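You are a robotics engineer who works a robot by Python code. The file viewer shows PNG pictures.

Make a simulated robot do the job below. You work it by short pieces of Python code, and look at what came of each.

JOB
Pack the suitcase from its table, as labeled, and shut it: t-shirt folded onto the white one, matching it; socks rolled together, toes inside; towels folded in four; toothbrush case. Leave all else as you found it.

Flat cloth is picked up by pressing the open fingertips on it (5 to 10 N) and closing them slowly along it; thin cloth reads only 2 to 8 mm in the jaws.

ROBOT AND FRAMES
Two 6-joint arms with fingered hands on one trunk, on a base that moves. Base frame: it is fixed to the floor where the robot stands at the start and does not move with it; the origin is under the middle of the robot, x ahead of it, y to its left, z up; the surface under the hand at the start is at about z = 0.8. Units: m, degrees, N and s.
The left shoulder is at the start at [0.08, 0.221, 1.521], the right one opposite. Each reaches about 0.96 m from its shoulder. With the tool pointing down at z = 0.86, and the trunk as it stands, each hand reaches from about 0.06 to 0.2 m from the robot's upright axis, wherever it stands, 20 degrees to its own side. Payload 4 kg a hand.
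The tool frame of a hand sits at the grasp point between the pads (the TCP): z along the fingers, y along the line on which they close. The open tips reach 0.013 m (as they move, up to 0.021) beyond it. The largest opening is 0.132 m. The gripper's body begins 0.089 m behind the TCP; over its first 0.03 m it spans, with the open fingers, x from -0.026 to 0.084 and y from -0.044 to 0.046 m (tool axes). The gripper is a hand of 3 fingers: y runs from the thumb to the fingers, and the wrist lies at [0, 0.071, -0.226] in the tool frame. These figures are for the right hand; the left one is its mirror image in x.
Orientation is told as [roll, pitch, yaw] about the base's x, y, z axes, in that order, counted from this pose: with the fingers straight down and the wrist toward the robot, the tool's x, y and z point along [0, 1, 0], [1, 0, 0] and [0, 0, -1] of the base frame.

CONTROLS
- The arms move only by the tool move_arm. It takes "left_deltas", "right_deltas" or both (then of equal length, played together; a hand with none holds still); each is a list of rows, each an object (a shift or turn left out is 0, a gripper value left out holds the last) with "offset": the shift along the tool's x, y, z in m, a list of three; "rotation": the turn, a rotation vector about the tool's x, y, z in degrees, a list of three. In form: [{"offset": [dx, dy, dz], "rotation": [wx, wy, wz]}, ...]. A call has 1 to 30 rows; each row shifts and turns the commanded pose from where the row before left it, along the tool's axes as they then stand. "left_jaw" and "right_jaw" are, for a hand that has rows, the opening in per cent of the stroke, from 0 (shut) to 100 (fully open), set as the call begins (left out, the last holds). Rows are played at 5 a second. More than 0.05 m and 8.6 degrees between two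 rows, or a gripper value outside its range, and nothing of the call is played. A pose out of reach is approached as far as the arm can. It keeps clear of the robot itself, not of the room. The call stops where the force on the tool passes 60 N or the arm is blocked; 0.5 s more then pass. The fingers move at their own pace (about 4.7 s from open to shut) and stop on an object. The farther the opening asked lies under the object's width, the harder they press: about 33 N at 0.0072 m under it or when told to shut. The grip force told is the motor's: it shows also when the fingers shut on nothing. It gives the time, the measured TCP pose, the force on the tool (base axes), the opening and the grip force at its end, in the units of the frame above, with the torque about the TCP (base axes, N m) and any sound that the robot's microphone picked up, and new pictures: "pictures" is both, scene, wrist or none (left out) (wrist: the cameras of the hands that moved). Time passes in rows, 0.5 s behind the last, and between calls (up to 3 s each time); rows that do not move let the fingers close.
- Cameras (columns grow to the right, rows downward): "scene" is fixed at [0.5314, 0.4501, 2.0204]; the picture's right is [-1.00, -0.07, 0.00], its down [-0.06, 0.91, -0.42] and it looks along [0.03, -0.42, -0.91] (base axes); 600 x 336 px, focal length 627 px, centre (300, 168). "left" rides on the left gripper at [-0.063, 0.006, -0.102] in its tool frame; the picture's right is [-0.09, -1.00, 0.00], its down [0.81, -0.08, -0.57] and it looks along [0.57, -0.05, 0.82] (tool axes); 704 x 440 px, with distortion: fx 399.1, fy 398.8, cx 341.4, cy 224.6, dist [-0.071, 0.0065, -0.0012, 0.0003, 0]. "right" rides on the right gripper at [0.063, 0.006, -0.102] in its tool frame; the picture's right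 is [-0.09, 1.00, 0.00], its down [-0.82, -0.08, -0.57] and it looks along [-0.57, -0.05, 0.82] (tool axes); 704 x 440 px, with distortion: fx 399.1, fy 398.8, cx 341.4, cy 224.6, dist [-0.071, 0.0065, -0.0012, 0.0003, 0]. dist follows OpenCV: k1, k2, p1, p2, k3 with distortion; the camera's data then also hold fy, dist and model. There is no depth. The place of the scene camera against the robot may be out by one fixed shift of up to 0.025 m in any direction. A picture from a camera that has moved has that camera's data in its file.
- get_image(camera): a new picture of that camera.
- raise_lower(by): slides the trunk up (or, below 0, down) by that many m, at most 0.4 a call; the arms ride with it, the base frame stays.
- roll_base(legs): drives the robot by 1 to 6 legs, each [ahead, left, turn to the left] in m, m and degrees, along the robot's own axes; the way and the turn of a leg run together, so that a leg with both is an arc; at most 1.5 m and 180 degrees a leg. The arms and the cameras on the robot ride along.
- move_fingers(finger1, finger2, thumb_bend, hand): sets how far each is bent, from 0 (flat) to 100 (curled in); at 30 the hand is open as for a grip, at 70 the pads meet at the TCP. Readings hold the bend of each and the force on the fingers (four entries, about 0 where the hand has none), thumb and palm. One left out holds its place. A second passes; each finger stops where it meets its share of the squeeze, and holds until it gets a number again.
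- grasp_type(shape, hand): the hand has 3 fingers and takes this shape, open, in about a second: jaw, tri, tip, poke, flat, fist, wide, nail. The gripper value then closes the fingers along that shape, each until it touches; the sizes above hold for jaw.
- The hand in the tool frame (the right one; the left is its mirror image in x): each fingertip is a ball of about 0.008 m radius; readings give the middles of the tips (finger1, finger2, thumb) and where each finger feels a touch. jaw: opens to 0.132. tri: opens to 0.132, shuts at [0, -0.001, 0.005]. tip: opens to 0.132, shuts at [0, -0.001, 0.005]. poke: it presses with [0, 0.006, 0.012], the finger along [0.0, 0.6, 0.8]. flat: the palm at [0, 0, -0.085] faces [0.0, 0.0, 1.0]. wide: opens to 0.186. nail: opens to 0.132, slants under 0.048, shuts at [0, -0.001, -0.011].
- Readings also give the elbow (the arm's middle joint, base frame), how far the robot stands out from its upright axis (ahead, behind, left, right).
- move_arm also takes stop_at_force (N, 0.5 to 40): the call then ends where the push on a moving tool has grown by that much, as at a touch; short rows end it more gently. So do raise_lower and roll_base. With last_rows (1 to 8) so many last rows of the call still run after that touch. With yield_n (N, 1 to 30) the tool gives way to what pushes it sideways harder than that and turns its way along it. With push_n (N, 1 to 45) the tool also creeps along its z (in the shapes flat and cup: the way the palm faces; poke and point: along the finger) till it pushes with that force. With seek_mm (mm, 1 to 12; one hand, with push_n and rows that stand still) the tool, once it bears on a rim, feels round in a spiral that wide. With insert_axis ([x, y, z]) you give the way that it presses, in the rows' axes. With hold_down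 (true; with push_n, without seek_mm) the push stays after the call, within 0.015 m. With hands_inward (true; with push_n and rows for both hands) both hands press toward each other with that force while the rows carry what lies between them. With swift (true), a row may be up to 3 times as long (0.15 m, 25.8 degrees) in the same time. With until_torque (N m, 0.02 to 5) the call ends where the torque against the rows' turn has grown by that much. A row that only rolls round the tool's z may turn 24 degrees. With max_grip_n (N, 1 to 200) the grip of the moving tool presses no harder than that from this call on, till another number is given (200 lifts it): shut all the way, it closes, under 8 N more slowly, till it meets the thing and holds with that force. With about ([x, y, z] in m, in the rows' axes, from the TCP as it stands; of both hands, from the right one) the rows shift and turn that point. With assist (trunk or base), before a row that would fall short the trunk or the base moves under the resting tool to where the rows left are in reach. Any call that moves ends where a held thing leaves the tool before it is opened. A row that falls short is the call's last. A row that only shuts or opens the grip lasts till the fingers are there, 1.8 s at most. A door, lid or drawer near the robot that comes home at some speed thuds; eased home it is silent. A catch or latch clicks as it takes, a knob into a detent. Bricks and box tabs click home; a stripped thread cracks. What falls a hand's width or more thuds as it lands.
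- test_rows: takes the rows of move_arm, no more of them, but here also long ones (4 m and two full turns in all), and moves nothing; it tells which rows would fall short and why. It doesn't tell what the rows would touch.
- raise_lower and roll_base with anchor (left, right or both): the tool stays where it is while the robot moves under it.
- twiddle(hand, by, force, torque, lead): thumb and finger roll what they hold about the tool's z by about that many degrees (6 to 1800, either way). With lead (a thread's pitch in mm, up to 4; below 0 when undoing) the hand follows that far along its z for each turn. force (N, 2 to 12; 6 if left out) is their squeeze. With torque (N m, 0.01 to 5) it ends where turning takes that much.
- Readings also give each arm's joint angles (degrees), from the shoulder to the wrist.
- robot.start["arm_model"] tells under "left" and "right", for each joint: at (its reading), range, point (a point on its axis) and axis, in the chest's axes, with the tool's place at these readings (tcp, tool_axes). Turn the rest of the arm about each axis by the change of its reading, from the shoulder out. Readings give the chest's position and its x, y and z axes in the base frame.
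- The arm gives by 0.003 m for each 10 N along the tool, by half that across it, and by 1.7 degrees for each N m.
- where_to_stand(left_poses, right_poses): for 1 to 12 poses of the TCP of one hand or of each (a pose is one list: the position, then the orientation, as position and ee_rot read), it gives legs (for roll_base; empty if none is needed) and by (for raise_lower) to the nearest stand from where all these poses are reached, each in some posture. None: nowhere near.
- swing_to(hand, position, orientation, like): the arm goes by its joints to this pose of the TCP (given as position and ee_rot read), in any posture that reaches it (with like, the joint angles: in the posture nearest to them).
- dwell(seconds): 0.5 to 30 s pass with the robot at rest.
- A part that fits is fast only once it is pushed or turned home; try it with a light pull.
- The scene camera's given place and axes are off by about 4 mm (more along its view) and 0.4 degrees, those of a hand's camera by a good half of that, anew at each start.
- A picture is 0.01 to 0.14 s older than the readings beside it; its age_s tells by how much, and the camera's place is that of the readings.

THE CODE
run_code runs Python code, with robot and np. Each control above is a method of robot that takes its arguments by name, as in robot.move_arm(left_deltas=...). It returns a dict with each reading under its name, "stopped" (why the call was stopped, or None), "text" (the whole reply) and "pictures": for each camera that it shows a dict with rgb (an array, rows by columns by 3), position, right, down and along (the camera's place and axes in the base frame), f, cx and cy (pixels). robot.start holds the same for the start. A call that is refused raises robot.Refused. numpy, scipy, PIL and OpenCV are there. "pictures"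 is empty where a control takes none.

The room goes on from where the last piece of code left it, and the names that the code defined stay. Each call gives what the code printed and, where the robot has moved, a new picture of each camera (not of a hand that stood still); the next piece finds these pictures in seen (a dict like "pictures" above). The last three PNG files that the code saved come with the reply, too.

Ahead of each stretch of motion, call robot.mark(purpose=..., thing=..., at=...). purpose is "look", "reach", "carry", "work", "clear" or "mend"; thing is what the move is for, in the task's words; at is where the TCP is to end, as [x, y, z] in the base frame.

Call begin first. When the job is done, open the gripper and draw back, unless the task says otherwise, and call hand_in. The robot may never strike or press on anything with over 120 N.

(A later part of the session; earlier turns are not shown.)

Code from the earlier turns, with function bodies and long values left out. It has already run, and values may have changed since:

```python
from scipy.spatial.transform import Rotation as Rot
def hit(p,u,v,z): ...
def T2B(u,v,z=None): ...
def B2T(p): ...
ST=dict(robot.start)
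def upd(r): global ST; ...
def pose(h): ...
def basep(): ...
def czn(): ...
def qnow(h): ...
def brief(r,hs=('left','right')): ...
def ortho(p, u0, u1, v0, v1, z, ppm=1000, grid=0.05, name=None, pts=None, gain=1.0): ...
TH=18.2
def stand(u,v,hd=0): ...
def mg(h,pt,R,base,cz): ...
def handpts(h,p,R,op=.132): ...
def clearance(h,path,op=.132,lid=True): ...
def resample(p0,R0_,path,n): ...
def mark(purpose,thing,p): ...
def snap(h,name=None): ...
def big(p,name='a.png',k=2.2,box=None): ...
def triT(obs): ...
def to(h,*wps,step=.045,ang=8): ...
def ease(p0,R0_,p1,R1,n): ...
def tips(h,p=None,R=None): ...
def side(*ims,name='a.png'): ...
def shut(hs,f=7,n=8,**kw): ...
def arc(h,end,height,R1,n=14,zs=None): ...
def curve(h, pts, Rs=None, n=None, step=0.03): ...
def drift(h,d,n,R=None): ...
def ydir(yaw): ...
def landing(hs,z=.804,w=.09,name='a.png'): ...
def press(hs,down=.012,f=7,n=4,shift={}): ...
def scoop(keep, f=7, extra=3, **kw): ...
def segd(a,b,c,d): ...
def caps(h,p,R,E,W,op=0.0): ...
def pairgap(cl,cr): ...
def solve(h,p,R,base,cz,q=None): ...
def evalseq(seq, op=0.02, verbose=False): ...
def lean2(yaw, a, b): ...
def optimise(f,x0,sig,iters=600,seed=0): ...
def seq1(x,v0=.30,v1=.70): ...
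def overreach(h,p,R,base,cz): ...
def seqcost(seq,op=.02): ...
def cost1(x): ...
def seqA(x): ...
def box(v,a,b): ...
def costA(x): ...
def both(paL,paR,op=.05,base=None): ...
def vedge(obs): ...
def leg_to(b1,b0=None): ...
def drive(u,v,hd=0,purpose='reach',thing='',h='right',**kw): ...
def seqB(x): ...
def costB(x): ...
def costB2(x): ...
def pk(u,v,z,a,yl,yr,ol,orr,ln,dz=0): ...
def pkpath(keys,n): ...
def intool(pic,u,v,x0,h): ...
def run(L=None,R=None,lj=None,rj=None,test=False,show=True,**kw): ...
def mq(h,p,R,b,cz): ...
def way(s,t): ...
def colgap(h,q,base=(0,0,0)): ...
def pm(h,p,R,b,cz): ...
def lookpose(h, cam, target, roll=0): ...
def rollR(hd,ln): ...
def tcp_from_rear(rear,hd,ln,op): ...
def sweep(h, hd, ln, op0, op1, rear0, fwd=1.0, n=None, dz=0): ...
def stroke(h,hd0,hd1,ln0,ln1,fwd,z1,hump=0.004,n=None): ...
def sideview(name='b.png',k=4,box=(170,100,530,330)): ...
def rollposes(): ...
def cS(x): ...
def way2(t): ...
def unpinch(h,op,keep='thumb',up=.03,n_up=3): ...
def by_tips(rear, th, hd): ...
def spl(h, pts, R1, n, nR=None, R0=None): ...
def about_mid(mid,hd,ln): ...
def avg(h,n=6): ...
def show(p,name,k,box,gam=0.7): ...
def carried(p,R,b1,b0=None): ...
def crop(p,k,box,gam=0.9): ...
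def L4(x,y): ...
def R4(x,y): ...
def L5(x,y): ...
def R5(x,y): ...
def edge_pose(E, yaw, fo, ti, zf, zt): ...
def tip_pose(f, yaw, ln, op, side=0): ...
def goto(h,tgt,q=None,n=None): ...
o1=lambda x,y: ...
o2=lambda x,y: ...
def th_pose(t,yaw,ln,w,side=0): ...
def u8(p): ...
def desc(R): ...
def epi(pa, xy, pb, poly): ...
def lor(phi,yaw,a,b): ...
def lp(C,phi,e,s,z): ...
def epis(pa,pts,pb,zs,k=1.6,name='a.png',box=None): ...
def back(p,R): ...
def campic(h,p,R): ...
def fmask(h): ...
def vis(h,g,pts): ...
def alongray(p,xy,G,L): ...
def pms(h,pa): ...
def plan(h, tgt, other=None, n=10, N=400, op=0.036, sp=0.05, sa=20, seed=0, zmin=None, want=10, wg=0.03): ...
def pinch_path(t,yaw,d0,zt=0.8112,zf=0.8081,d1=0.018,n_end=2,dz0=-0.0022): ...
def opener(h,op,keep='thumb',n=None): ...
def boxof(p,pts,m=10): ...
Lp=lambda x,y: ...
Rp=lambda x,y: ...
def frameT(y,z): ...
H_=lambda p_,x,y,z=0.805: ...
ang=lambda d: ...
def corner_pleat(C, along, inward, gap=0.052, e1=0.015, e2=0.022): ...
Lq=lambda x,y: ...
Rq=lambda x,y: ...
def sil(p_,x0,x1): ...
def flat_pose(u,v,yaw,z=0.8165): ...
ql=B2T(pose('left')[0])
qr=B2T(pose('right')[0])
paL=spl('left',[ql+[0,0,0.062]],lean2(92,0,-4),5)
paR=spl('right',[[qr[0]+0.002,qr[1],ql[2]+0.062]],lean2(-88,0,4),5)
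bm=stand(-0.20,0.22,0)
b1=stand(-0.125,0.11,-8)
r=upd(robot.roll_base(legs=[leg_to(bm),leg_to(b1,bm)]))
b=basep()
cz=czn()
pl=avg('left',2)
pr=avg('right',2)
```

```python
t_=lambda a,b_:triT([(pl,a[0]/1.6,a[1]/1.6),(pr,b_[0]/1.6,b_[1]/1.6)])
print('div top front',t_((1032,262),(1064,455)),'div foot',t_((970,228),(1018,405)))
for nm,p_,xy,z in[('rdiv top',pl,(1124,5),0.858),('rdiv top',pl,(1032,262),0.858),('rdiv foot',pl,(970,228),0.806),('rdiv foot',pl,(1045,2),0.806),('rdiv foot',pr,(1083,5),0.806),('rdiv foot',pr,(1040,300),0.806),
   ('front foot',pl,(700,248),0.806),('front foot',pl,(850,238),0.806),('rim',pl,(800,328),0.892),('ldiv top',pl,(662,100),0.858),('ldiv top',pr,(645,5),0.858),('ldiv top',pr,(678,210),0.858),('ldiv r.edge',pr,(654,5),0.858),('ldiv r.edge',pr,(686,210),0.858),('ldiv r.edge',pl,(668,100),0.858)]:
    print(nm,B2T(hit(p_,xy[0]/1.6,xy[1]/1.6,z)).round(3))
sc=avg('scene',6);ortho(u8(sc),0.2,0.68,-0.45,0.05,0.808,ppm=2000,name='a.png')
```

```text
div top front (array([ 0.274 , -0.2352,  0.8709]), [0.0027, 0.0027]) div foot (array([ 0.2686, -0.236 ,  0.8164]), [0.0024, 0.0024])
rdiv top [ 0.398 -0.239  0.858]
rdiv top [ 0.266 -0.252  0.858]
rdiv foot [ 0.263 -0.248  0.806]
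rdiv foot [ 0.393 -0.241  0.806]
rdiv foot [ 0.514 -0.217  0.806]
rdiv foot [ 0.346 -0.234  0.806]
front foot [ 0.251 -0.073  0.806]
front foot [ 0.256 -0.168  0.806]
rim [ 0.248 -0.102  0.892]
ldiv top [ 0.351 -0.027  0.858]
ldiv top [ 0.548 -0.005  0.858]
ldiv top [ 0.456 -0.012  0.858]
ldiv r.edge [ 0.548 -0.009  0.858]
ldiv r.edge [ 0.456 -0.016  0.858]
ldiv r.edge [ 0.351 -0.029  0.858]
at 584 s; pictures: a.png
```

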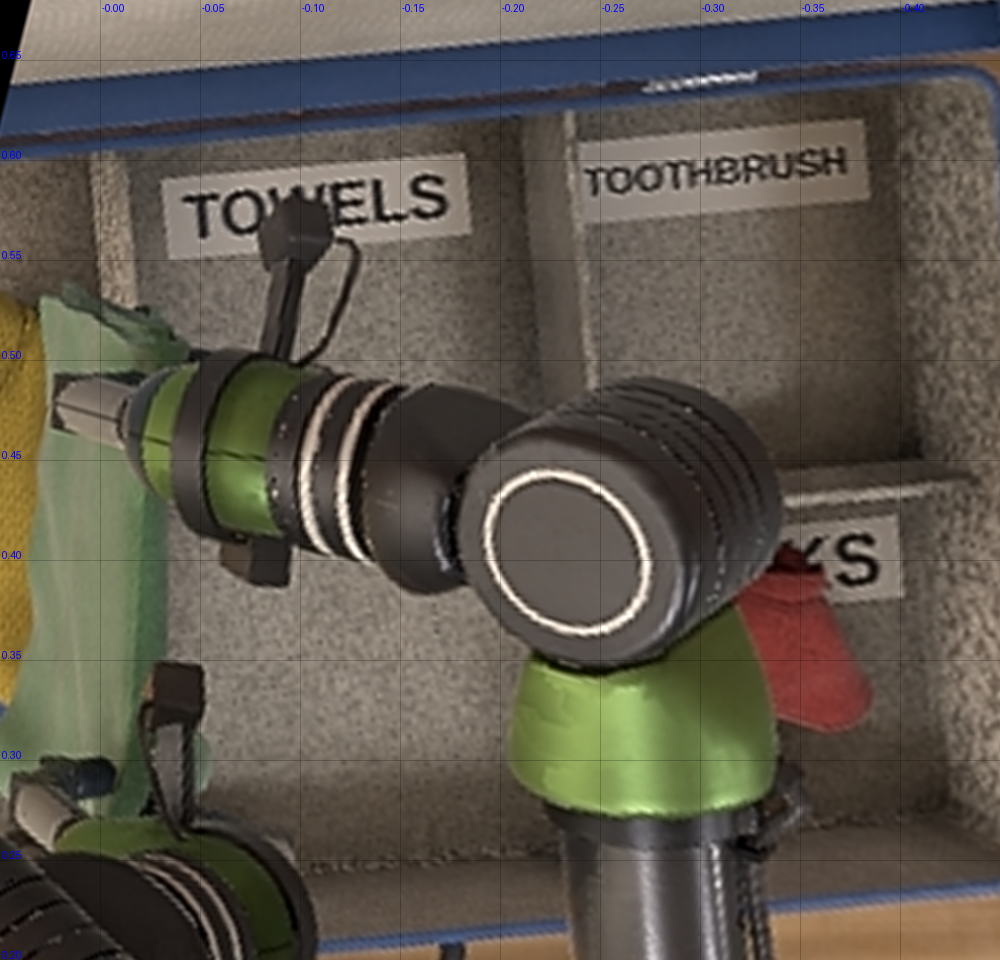

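```python
CA=5.0
def CP(e,s,z): q=np.array([0.265,-0.243])+ydir(CA)*e+ydir(CA+90)*s;return np.array([q[0],q[1],z])
eN,eF=0.062,0.2265
def pairpose(s,z,ln,a=5):
    return (T2B(*CP(eN,s,z)),lor(CA,90,a,-ln-3)),(T2B(*CP(eF,s+0.003,z)),lor(CA,-90,a,-ln+3))
for c_,keys in[(cz,[(0.12,1.07,5)]),(cz-0.105,[(0.12,0.965,5),(0.085,0.95,12),(0.045,0.938,20),(0.07,0.918,20),(0.115,0.888,15),(0.158,0.85,6)])]:
    for k in keys:
        gl,gr=pairpose(*k);ql_=solve('left',*gl,b,c_,qnow('left'));qr_=solve('right',*gr,b,c_,qnow('right'))
        C=[caps(h,*g,o[2],o[3],0.012) for h,g,o in(('left',gl,ql_),('right',gr,qr_))]
        print(round(c_,3),k,int(pm('left',*gl,b,c_)),int(pm('right',*gr,b,c_)),round(pairgap(*C),3),ql_[0].round(0),qr_[0].round(0),clearance('right',[gr],0.012)['lid'])
```

```text
1.576 (0.12, 1.07, 5) 32 12 -0.019 [-40.  11.  97.  26. -67. 139.] [  -4.   25.   78.   39. -102.   88.] 0.124
1.471 (0.12, 0.965, 5) 32 12 -0.019 [-40.  11.  97.  26. -67. 139.] [  -4.   25.   78.   39. -102.   88.] 0.104
1.471 (0.085, 0.95, 12) 37 13 -0.016 [-41.  11.  91.  32. -57. 135.] [  -3.   25.   77.   32. -101.   85.] 0.101
1.471 (0.045, 0.938, 20) 38 15 -0.011 [-42.  13.  84.  42. -46. 127.] [ -2.  25.  75.  24. -99.  82.] 0.098
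1.471 (0.07, 0.918, 20) 37 19 0.001 [-40.  10.  85.  45. -46. 123.] [ -5.  24.  73.  24. -96.  83.] 0.094
1.471 (0.115, 0.888, 15) 36 24 0.015 [-37.   6.  86.  42. -49. 122.] [ -7.  24.  69.  28. -91.  84.] 0.089
1.471 (0.158, 0.85, 6) 35 30 0.029 [-37.   5.  85.  35. -52. 125.] [ -8.  25.  59.  37. -84.  80.] 0.083
at 584 s; pictures: none, as the robot has not moved
```

```python
def pairpose(s,z,ll,lr,a=5):
    return (T2B(*CP(eN,s,z)),lor(CA,90,a,-ll)),(T2B(*CP(eF,s+0.003,z)),lor(CA,-90,a,-lr))
def chk(keys,c_,bb=None):
    bb=bb or b
    for k in keys:
        gl,gr=pairpose(*k);ql_=solve('left',*gl,bb,c_,qnow('left'));qr_=solve('right',*gr,bb,c_,qnow('right'))
        C=[caps(h,*g,o[2],o[3],0.012) for h,g,o in(('left',gl,ql_),('right',gr,qr_))]
        print(round(c_,3),k,int(pm('left',*gl,bb,c_)),int(pm('right',*gr,bb,c_)),round(pairgap(*C),3),ql_[0].round(0),qr_[0].round(0))
chk([(0.12,0.965,20,0),(0.12,0.965,25,0),(0.085,0.95,25,0),(0.045,0.938,30,0),(0.045,0.938,32,5),(0.07,0.918,28,3),(0.115,0.888,20,0),(0.158,0.85,10,0)],cz-0.105)
b2=stand(-0.12,-0.03,-3)
chk([(0.12,0.965,10,0),(0.085,0.95,18,5),(0.045,0.938,25,12),(0.07,0.918,25,12),(0.115,0.888,18,8),(0.158,0.85,8,2)],cz-0.105,b2)
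```

```text
1.471 (0.12, 0.965, 20, 0) 36 12 0.013 [-36.   5. 100.  39. -57. 130.] [  -3.   25.   78.   41. -102.   88.]
1.471 (0.12, 0.965, 25, 0) 35 12 0.026 [-35.   3. 100.  45. -54. 125.] [  -3.   25.   78.   41. -102.   88.]
1.471 (0.085, 0.95, 25, 0) 36 12 0.022 [-38.   7.  93.  45. -49. 124.] [   1.   26.   74.   41. -102.   83.]
1.471 (0.045, 0.938, 30, 0) 37 12 0.031 [-40.  10.  84.  53. -42. 117.] [   5.   28.   69.   40. -103.   78.]
1.471 (0.045, 0.938, 32, 5) 37 13 0.028 [-40.  10.  84.  57. -41. 113.] [   3.   27.   71.   36. -102.   79.]
1.471 (0.07, 0.918, 28, 3) 37 16 0.034 [-39.   8.  85.  53. -43. 115.] [  1.  26.  69.  37. -99.  79.]
1.471 (0.115, 0.888, 20, 0) 36 22 0.038 [-37.   5.  86.  45. -48. 120.] [ -2.  26.  65.  40. -93.  79.]
1.471 (0.158, 0.85, 10, 0) 35 29 0.035 [-36.   5.  85.  36. -52. 124.] [ -7.  26.  58.  40. -85.  78.]
1.471 (0.12, 0.965, 10, 0) 34 20 0.021 [-29.   0. 109.  37. -74. 126.] [-12.  24.  81.  40. -95.  99.]
1.471 (0.085, 0.95, 18, 5) 34 19 0.025 [-30.  -0. 104.  45. -65. 121.] [-10.  23.  79.  35. -95.  96.]
1.471 (0.045, 0.938, 25, 12) 34 19 0.023 [-32.   1.  97.  53. -57. 115.] [ -9.  23.  79.  28. -96.  94.]
1.471 (0.07, 0.918, 25, 12) 33 23 0.034 [-29.  -1.  97.  56. -57. 110.] [-12.  23.  75.  28. -91.  94.]
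1.471 (0.115, 0.888, 18, 8) 33 30 0.035 [-26.  -3.  97.  50. -61. 110.] [-15.  24.  69.  31. -85.  94.]
1.471 (0.158, 0.85, 8, 2) 32 32 0.033 [-25.  -4.  95.  41. -64. 111.] [-17.  25.  59.  38. -76.  90.]
at 584 s; pictures: none, as the robot has not moved
```

```python
def keypath(keys,n):
    G=[pairpose(*k) for k in keys]
    return [curve(h,[B2T(g[i][0]) for g in G],[g[i][1] for g in G],n=n) for i,h in enumerate(('left','right'))]
paL,paR=keypath([(0.125,1.062,27,0)],9)
print(pms('left',paL),pms('right',paR),both(paL,paR,0.012),[round(float(np.linalg.norm(a[0]-b_[0])),3) for a,b_ in zip(paL,paR)])
assert min(both(paL,paR,0.012))>0.018
mark('carry','green towel',paR[-1][0]-[0,0,0.10])
r=run(L=paL,R=paR)
r=upd(robot.raise_lower(by=-0.10));brief(r);cz=czn()
pl=avg('left',2); pr=avg('right',2)
big(u8(pl),'l.png',1.4); big(u8(pr),'r.png',1.4)
```

```text
[29, 33, 37, 37, 36, 36, 35, 35, 34] [28, 26, 24, 22, 20, 18, 17, 15, 13] [0.039, 0.04, 0.041, 0.042, 0.043, 0.041, 0.039, 0.037, 0.034] [0.163, 0.163, 0.163, 0.163, 0.163, 0.164, 0.164, 0.164, 0.165]
t 586.7 stopped None base [-0.1438, 0.0578, 10.8] cz 1.5764
  left T [ 0.3169 -0.115   1.0617] rpy [-5.4, 26.6, 111.7] F [0.5, 1.7, -0.8] open 0.0124 grip 20.1 q [-34.4, 1.8, 0.0, 99.4, 48.7, -52.2, 121.4]
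  right T [ 0.4794 -0.0979  1.0615] rpy [4.8, 0.2, -67.1] F [-0.9, 0.0, 0.0] open 0.0102 grip 20.2 q [-2.9, 24.4, 0.0, 78.1, 41.3, -101.7, 88.1]
t 588.9 stopped None base [-0.1438, 0.0578, 10.8] cz 1.4761
  left T [ 0.3161 -0.1137  0.9619] rpy [-5.4, 26.6, 111.7] F [1.4, 1.4, 0.0] open 0.0124 grip 19.9 q [-34.3, 1.6, 0.0, 99.6, 48.7, -52.3, 121.4]
  right T [ 0.4793 -0.0977  0.962 ] rpy [4.8, 0.2, -67.1] F [-1.2, -0.2, 0.3] open 0.0102 grip 20.3 q [-2.9, 24.5, 0.0, 78.1, 41.4, -101.7, 88.1]
at 590 s; pictures: scene, right, left, l.png, r.png
```

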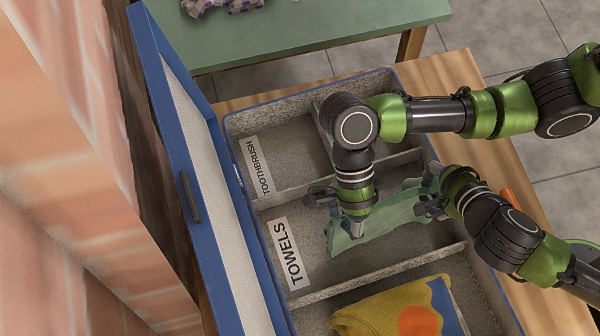

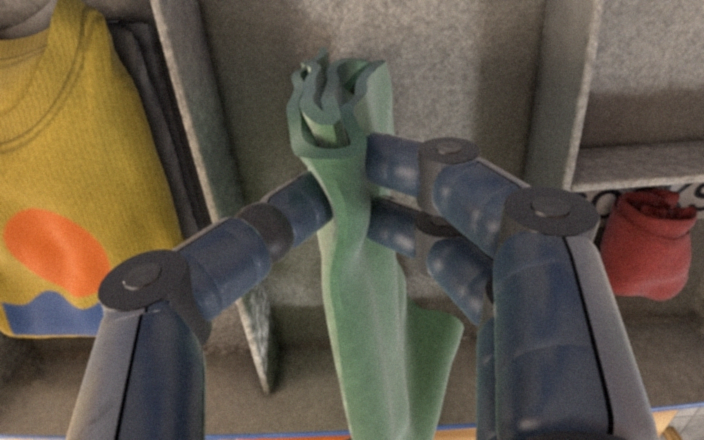

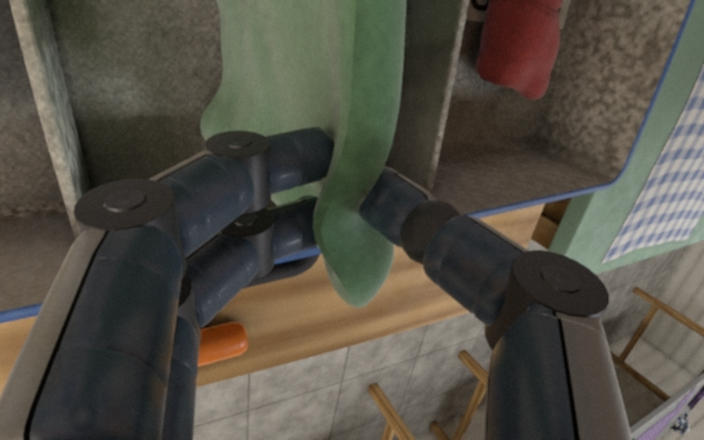

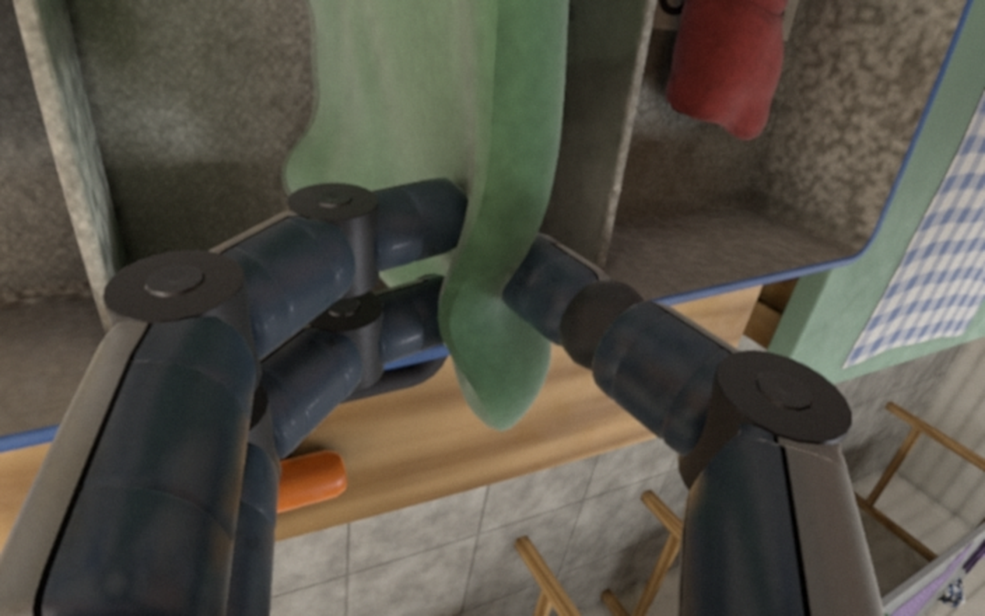

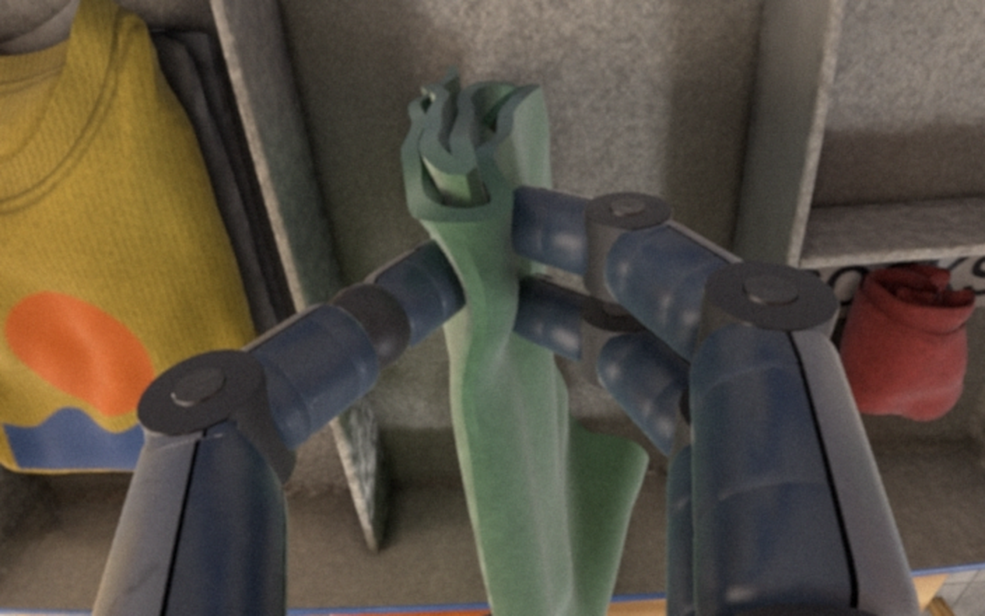

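```python
def toC(q): d=np.array(q[:2])-np.array([0.265,-0.243]);return np.array([d@ydir(CA),d@ydir(CA+90),q[2]]).round(3)
for z in(0.835,0.85):
    print([toC(B2T(hit(p_,x/1.4,y/1.4,z))).tolist() for p_,x,y in((pl,288,175),(pl,315,20),(pr,645,455),(pr,455,72),(pr,540,88))])
print([toC(B2T(hit(pr,x/1.4,y/1.4,z))).tolist() for x,y,z in((765,5,0.806),(735,250,0.806),(280,5,0.806),(345,290,0.806),(392,480,0.806),(372,550,0.858))])
```

```text
[[0.051, 0.141, 0.835], [0.106, 0.127, 0.835], [0.043, 0.049, 0.835], [0.255, 0.134, 0.835], [0.246, 0.101, 0.835]]
[[0.055, 0.143, 0.85], [0.107, 0.13, 0.85], [0.058, 0.054, 0.85], [0.257, 0.133, 0.85], [0.248, 0.102, 0.85]]
[[0.267, 0.002, 0.806], [0.154, 0.002, 0.806], [0.287, 0.206, 0.806], [0.15, 0.207, 0.806], [0.005, 0.207, 0.806], [0.002, 0.213, 0.858]]
at 590 s; pictures: none, as the robot has not moved
```

```python
paL,paR=keypath([(0.085,0.943,28,0),(0.038,0.936,30,2),(0.068,0.916,28,3),(0.115,0.887,20,0),(0.158,0.848,10,0)],20)
print(pms('left',paL),pms('right',paR),min(both(paL,paR,0.012)))
assert min(both(paL,paR,0.012))>0.018 and min(pms('left',paL)+pms('right',paR))>6
mark('carry','green towel',paR[-1][0])
r=run(L=paL,R=paR)
pl=avg('left',3); pr=avg('right',3)
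big(u8(pl),'l.png',1.5); big(u8(pr),'r.png',1.5)
sc=avg('scene',6);show(sc,'a.png',5,(280,140,480,300),gam=0.8)
```

```text
[35, 35, 36, 36, 37, 37, 37, 37, 37, 37, 37, 36, 36, 36, 36, 36, 35, 35, 35, 35] [13, 14, 14, 13, 13, 13, 13, 13, 14, 16, 17, 18, 20, 21, 22, 24, 25, 27, 29, 28] 0.029
t 594.1 stopped None base [-0.1438, 0.0578, 10.8] cz 1.4761
  left T [ 0.3132 -0.081   0.8476] rpy [-5.1, 10.2, 113.0] F [2.4, 0.8, -0.2] open 0.0124 grip 20.0 q [-36.7, 4.2, 0.0, 84.2, 36.3, -50.0, 123.3]
  right T [ 0.4768 -0.0636  0.8476] rpy [5.0, 0.1, -66.7] F [-1.3, -0.5, 0.5] open 0.0102 grip 20.5 q [-6.6, 24.9, 0.0, 58.2, 40.5, -84.6, 77.8]
at 594 s; pictures: scene, right, left, l.png, r.png, a.png
```

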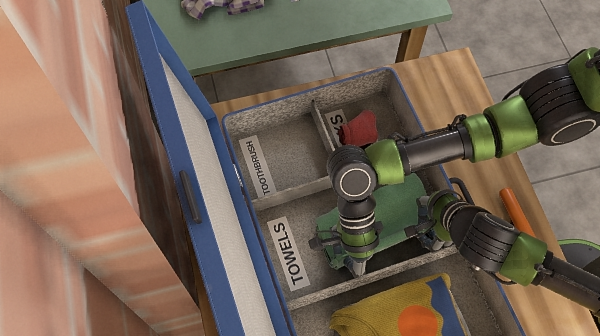

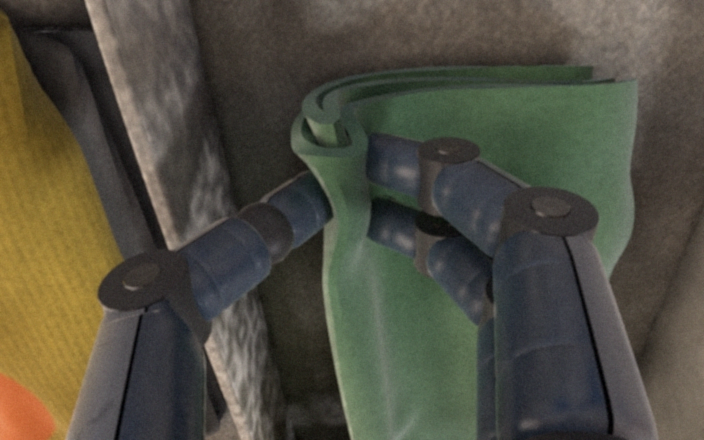

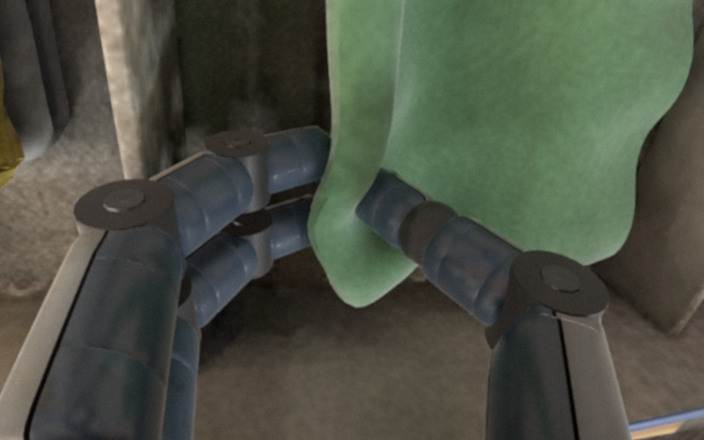

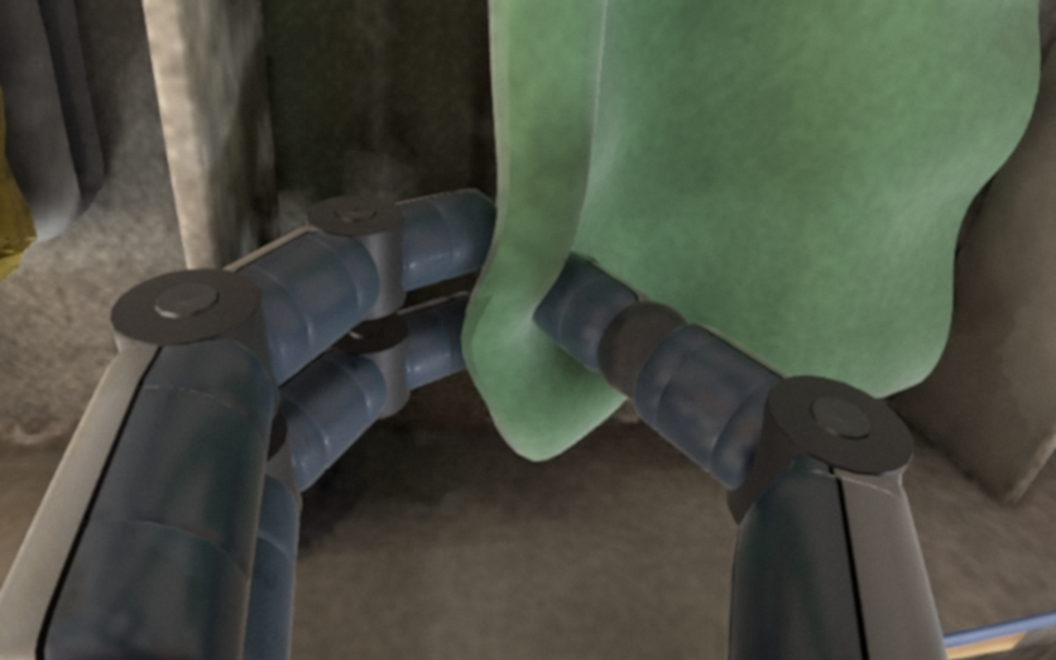

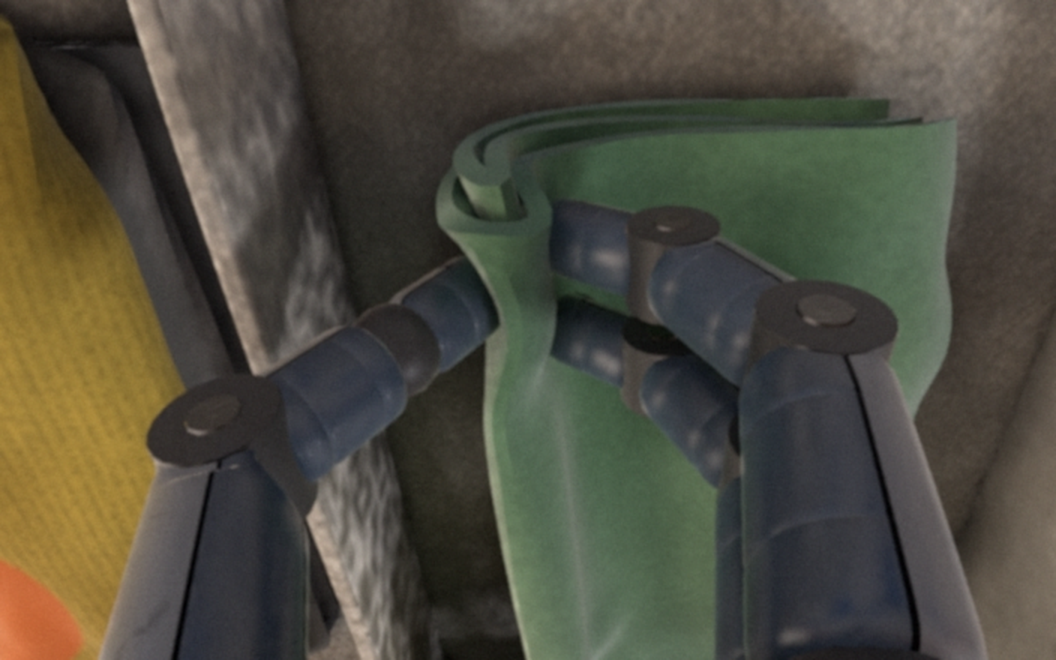

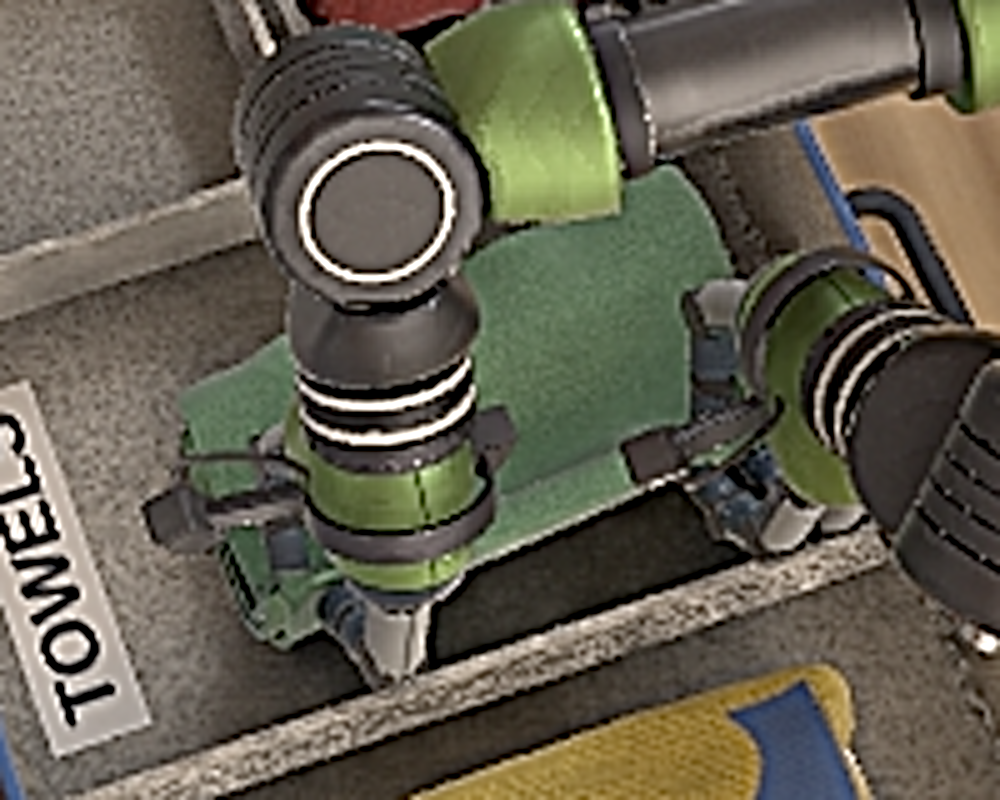

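```python
import inspect
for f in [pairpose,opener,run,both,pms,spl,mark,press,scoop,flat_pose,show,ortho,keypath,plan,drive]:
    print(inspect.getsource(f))
S=snap('scene'); Lp=snap('left'); Rp=snap('right')
big(u8(S),'s.png',2)
side(u8(Lp),u8(Rp),name='lr.png')
```

```text
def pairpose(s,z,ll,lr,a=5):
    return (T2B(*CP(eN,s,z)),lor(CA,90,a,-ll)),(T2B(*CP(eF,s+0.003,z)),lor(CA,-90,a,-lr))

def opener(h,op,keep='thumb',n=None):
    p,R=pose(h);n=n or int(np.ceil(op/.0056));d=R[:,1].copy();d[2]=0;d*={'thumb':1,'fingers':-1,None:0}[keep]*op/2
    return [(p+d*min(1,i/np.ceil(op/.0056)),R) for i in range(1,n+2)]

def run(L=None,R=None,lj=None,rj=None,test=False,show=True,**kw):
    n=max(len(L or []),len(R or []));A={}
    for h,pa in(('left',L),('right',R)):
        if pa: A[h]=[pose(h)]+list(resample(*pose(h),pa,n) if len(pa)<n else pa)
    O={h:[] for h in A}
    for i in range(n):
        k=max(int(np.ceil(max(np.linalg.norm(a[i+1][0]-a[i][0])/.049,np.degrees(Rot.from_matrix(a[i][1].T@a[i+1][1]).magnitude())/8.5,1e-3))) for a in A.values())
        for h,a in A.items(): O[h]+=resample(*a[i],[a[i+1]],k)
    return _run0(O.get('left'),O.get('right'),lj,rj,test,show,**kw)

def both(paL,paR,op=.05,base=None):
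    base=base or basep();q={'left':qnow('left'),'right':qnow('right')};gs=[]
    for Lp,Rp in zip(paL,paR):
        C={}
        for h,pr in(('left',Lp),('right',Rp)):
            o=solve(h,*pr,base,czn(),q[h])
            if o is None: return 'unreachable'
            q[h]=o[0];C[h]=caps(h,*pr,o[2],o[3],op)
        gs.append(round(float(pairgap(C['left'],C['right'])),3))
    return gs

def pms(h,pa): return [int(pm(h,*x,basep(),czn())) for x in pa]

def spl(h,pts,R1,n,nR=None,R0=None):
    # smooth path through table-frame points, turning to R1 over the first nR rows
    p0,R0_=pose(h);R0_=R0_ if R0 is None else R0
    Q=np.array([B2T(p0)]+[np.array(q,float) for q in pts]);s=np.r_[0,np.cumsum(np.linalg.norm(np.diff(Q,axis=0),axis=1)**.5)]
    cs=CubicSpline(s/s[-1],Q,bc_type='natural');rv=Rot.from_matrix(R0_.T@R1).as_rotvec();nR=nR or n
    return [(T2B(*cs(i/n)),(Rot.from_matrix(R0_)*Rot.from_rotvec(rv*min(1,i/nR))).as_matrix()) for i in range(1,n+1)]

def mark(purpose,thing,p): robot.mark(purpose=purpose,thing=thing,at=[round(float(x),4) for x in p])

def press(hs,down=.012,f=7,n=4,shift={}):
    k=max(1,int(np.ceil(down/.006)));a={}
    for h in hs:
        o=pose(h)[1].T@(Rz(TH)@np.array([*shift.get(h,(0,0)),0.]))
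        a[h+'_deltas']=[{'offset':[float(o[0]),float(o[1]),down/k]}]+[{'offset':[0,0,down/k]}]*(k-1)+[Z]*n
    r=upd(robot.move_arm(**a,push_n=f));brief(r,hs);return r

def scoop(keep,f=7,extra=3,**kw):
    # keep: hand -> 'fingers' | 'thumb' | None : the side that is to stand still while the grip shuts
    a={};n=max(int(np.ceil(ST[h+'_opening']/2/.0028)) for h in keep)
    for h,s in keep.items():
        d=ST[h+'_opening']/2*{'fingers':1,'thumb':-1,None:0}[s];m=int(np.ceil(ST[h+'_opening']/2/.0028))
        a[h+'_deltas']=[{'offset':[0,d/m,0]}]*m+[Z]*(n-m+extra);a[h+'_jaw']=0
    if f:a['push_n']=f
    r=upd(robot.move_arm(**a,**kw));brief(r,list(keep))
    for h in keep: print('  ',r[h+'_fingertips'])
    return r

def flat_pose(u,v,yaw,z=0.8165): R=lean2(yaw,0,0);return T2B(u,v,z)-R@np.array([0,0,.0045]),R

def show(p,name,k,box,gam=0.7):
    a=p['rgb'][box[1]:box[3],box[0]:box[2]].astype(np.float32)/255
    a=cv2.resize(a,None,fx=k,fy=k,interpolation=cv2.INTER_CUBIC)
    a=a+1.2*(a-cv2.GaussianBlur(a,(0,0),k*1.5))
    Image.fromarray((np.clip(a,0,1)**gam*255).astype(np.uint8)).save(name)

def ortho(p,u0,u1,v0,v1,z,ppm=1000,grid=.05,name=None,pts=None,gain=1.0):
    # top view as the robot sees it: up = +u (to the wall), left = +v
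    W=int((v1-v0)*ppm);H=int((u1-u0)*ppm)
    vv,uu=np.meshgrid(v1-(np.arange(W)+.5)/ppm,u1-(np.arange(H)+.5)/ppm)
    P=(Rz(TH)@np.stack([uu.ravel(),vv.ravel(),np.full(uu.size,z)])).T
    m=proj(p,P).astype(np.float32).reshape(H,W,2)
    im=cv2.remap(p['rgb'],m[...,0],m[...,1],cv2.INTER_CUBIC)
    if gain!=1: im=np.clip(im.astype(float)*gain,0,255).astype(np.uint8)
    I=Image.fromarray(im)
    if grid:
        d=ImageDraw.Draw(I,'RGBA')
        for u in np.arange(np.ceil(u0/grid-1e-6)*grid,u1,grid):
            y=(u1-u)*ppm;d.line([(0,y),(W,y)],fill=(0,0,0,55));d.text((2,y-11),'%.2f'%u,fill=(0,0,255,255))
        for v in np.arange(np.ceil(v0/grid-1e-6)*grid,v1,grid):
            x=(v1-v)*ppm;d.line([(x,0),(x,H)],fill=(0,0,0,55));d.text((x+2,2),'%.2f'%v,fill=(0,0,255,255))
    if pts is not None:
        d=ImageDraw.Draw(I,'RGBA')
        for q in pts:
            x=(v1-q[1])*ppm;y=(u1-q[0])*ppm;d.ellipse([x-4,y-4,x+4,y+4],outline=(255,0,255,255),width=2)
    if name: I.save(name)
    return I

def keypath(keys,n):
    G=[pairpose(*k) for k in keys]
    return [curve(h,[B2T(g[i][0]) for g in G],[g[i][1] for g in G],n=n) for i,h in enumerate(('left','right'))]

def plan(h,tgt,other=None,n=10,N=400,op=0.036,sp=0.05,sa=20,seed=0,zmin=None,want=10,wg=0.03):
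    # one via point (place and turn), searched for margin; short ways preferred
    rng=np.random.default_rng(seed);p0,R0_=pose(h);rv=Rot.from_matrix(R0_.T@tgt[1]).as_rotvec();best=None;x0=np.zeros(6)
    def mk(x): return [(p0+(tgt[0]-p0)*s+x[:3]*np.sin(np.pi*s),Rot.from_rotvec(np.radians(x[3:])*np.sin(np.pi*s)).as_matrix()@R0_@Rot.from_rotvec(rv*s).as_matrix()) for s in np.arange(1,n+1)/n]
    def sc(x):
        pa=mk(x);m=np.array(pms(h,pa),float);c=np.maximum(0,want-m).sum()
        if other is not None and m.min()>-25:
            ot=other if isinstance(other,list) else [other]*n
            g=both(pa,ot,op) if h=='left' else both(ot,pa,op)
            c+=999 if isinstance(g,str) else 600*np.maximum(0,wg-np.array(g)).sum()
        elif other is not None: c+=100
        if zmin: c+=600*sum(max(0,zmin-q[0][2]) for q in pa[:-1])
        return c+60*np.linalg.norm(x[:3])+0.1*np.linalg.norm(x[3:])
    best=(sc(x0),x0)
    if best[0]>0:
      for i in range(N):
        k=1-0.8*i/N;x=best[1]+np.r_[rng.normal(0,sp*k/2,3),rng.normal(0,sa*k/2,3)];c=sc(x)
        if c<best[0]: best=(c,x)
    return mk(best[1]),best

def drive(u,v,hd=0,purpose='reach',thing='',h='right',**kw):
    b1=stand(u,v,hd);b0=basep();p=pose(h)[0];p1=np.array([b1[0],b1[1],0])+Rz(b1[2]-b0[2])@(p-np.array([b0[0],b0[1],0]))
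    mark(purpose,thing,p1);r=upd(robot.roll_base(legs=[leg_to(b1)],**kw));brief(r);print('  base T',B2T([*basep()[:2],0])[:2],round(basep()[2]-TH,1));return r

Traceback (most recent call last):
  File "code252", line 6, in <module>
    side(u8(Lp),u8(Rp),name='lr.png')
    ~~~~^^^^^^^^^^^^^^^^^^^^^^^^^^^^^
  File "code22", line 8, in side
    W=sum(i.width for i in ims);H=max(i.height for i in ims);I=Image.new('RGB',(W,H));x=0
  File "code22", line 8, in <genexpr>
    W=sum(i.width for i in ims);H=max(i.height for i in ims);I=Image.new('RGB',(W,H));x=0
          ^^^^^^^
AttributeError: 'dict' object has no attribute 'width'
at 594 s; pictures: s.png
```

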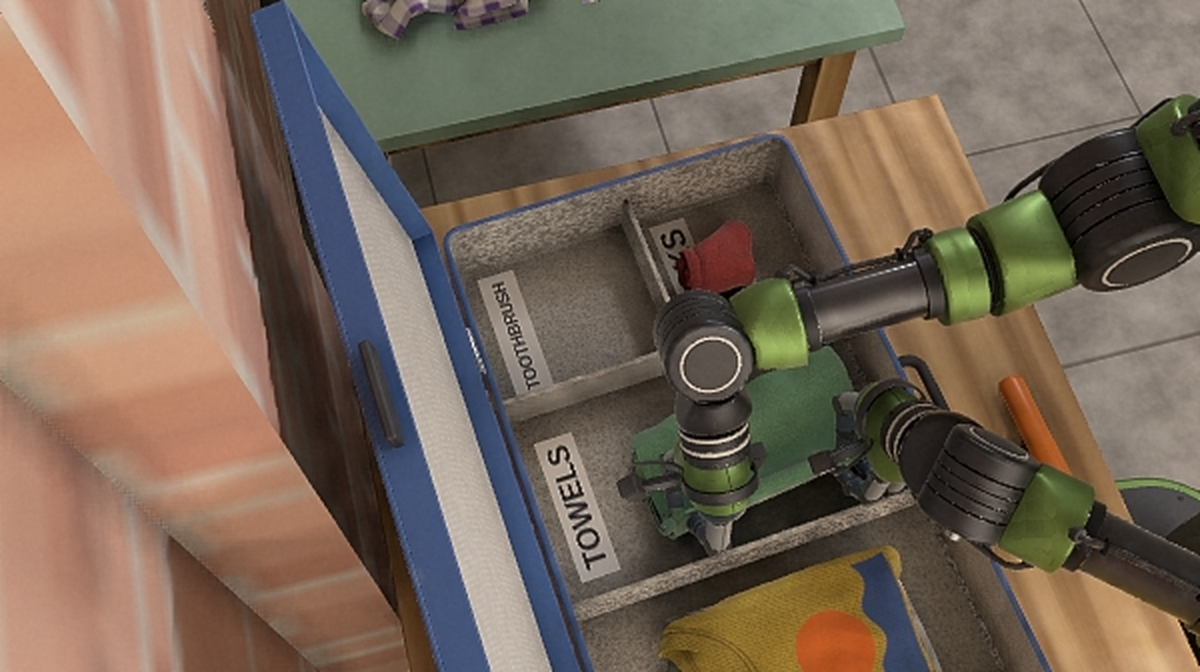

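```python
big(u8(Lp),'l.png',1.6);big(u8(Rp),'r.png',1.6)
for h in('left','right'):
    print(h,toC(B2T(pose(h)[0])),[np.round(toC(B2T(t)),3) for t in tips(h)],ST[h+'_opening'])
```

```text
left [0.062 0.157 0.848] [array([0.027, 0.073, 0.843]), array([0.005, 0.079, 0.841]), array([0.009, 0.056, 0.848])] 0.0124
right [0.227 0.16  0.848] [array([0.178, 0.001, 0.844]), array([0.154, 0.01 , 0.841]), array([0.173, 0.027, 0.845])] 0.0102
at 594 s; pictures: l.png, r.png
```

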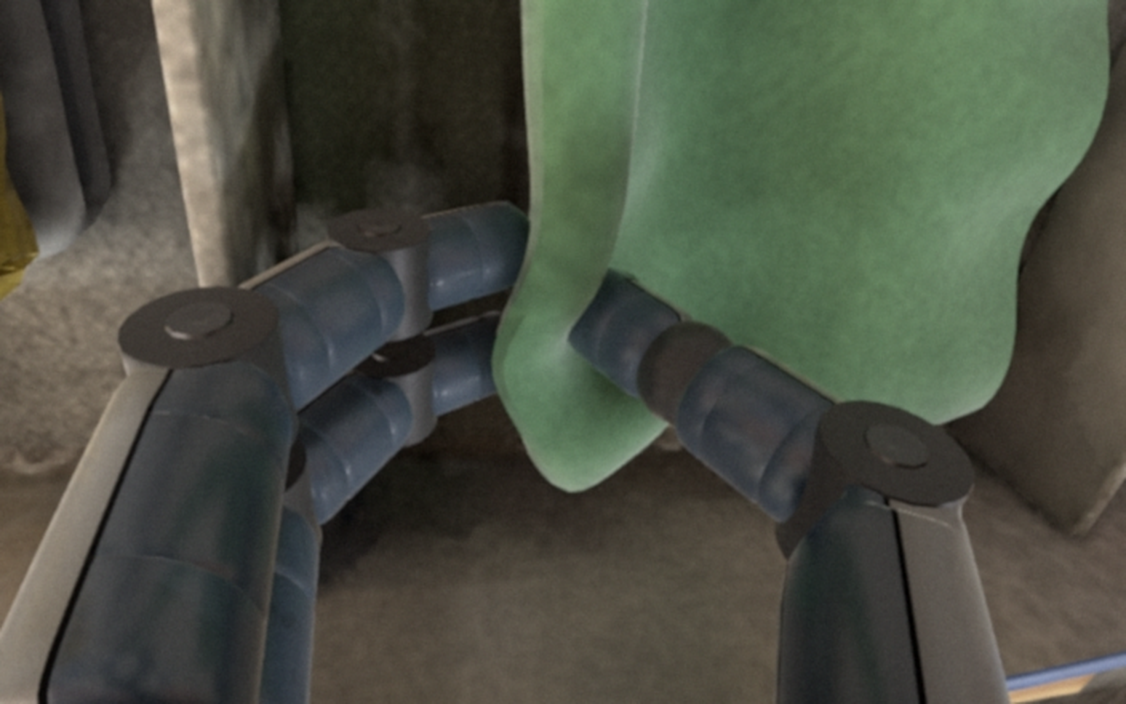

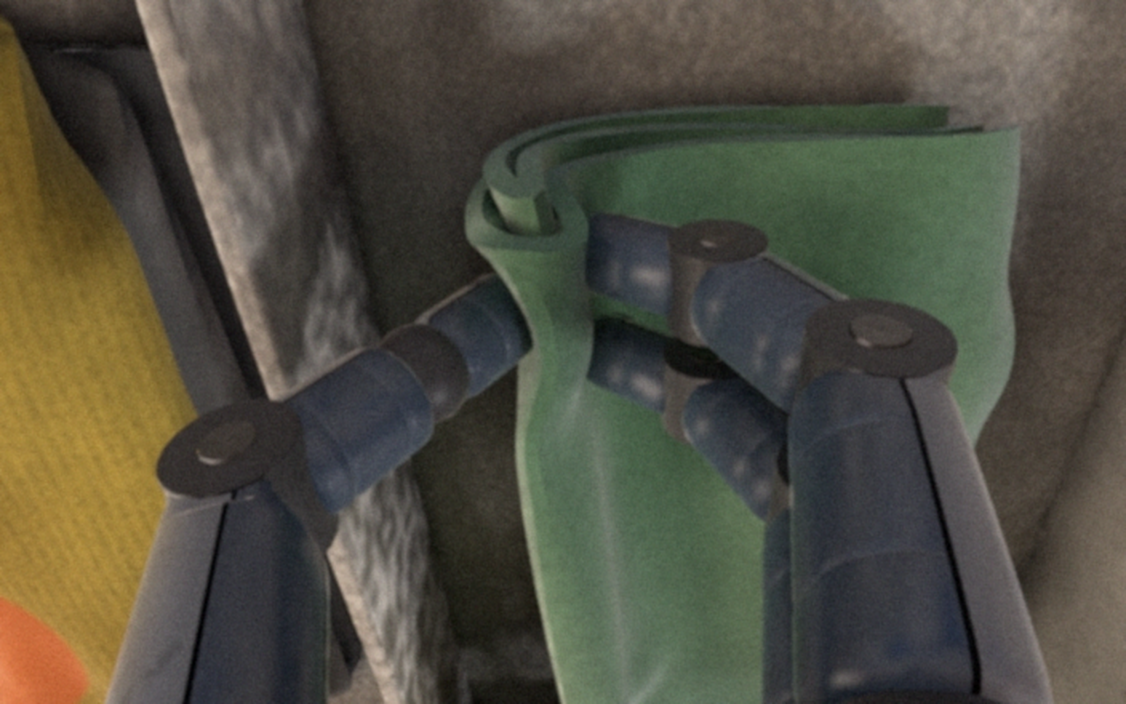

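```python
keys=[(0.156,0.847,10,10),(0.154,0.847,10,10),(0.160,0.865,10,8),(0.180,0.895,14,6),(0.20,0.93,20,4)]
def pp(s,z,ll,lr): return pairpose(s,z,ll,lr)
print(np.degrees(Rot.from_matrix(pose('right')[1].T@pairpose(0.158,0.848,10,0)[1][1]).magnitude()),np.degrees(Rot.from_matrix(pose('left')[1].T@pairpose(0.158,0.848,10,0)[0][1]).magnitude()))
ks=[(0.157,0.848,10,0),(0.156,0.848,10,0),(0.155,0.848,10,0),(0.154,0.848,10,0),(0.154,0.848,10,0),(0.156,0.854,10,0),(0.160,0.863,11,0),(0.167,0.875,13,0),(0.177,0.890,16,0),(0.188,0.907,19,0),(0.198,0.925,22,0)]
G=[pairpose(*k) for k in ks];pl=[g[0] for g in G];pr=[g[1] for g in G]
print(pms('left',pl),pms('right',pr),both(pl,pr,.04))
print(clearance('right',pr,.04),clearance('left',pl,.04))
```

```text
0.14142134726243616 0.3319474032930093
[35, 35, 36, 36, 36, 35, 35, 34, 34, 33, 32] [28, 28, 28, 28, 28, 29, 28, 27, 26, 24, 22] [0.035, 0.035, 0.035, 0.035, 0.035, 0.035, 0.036, 0.037, 0.04, 0.043, 0.046]
{'wall': 0.213, 'lid': 0.082, 'case': -0.017, 'table': 0.033} {'wall': 0.379, 'lid': 0.247, 'case': -0.02, 'table': 0.028}
at 594 s; pictures: none, as the robot has not moved
```

```python
mark('clear','green towel',pl[-1][0])
r=run(pl,pr,lj=28,rj=28)
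S=snap('scene'); Lp=snap('left'); Rp=snap('right')
big(u8(Lp),'l.png',1.4);big(u8(Rp),'r.png',1.4);show(S,'s.png',4,(230,100,480,320))
```

```text
t 597.0 stopped None base [-0.1438, 0.0578, 10.8] cz 1.4761
  left T [ 0.309  -0.0406  0.9247] rpy [-5.1, 22.0, 112.0] F [0.0, 0.3, -0.6] open 0.0387 grip 0.1 q [-27.8, -4.8, 0.0, 102.5, 49.8, -57.3, 115.7]
  right T [ 0.4727 -0.0217  0.9246] rpy [5.1, 0.1, -66.6] F [0.5, 0.3, 0.2] open 0.0375 grip 0.1 q [-11.1, 22.8, 0.0, 74.4, 40.2, -92.4, 90.3]
at 597 s; pictures: scene, right, left, l.png, r.png, s.png
```

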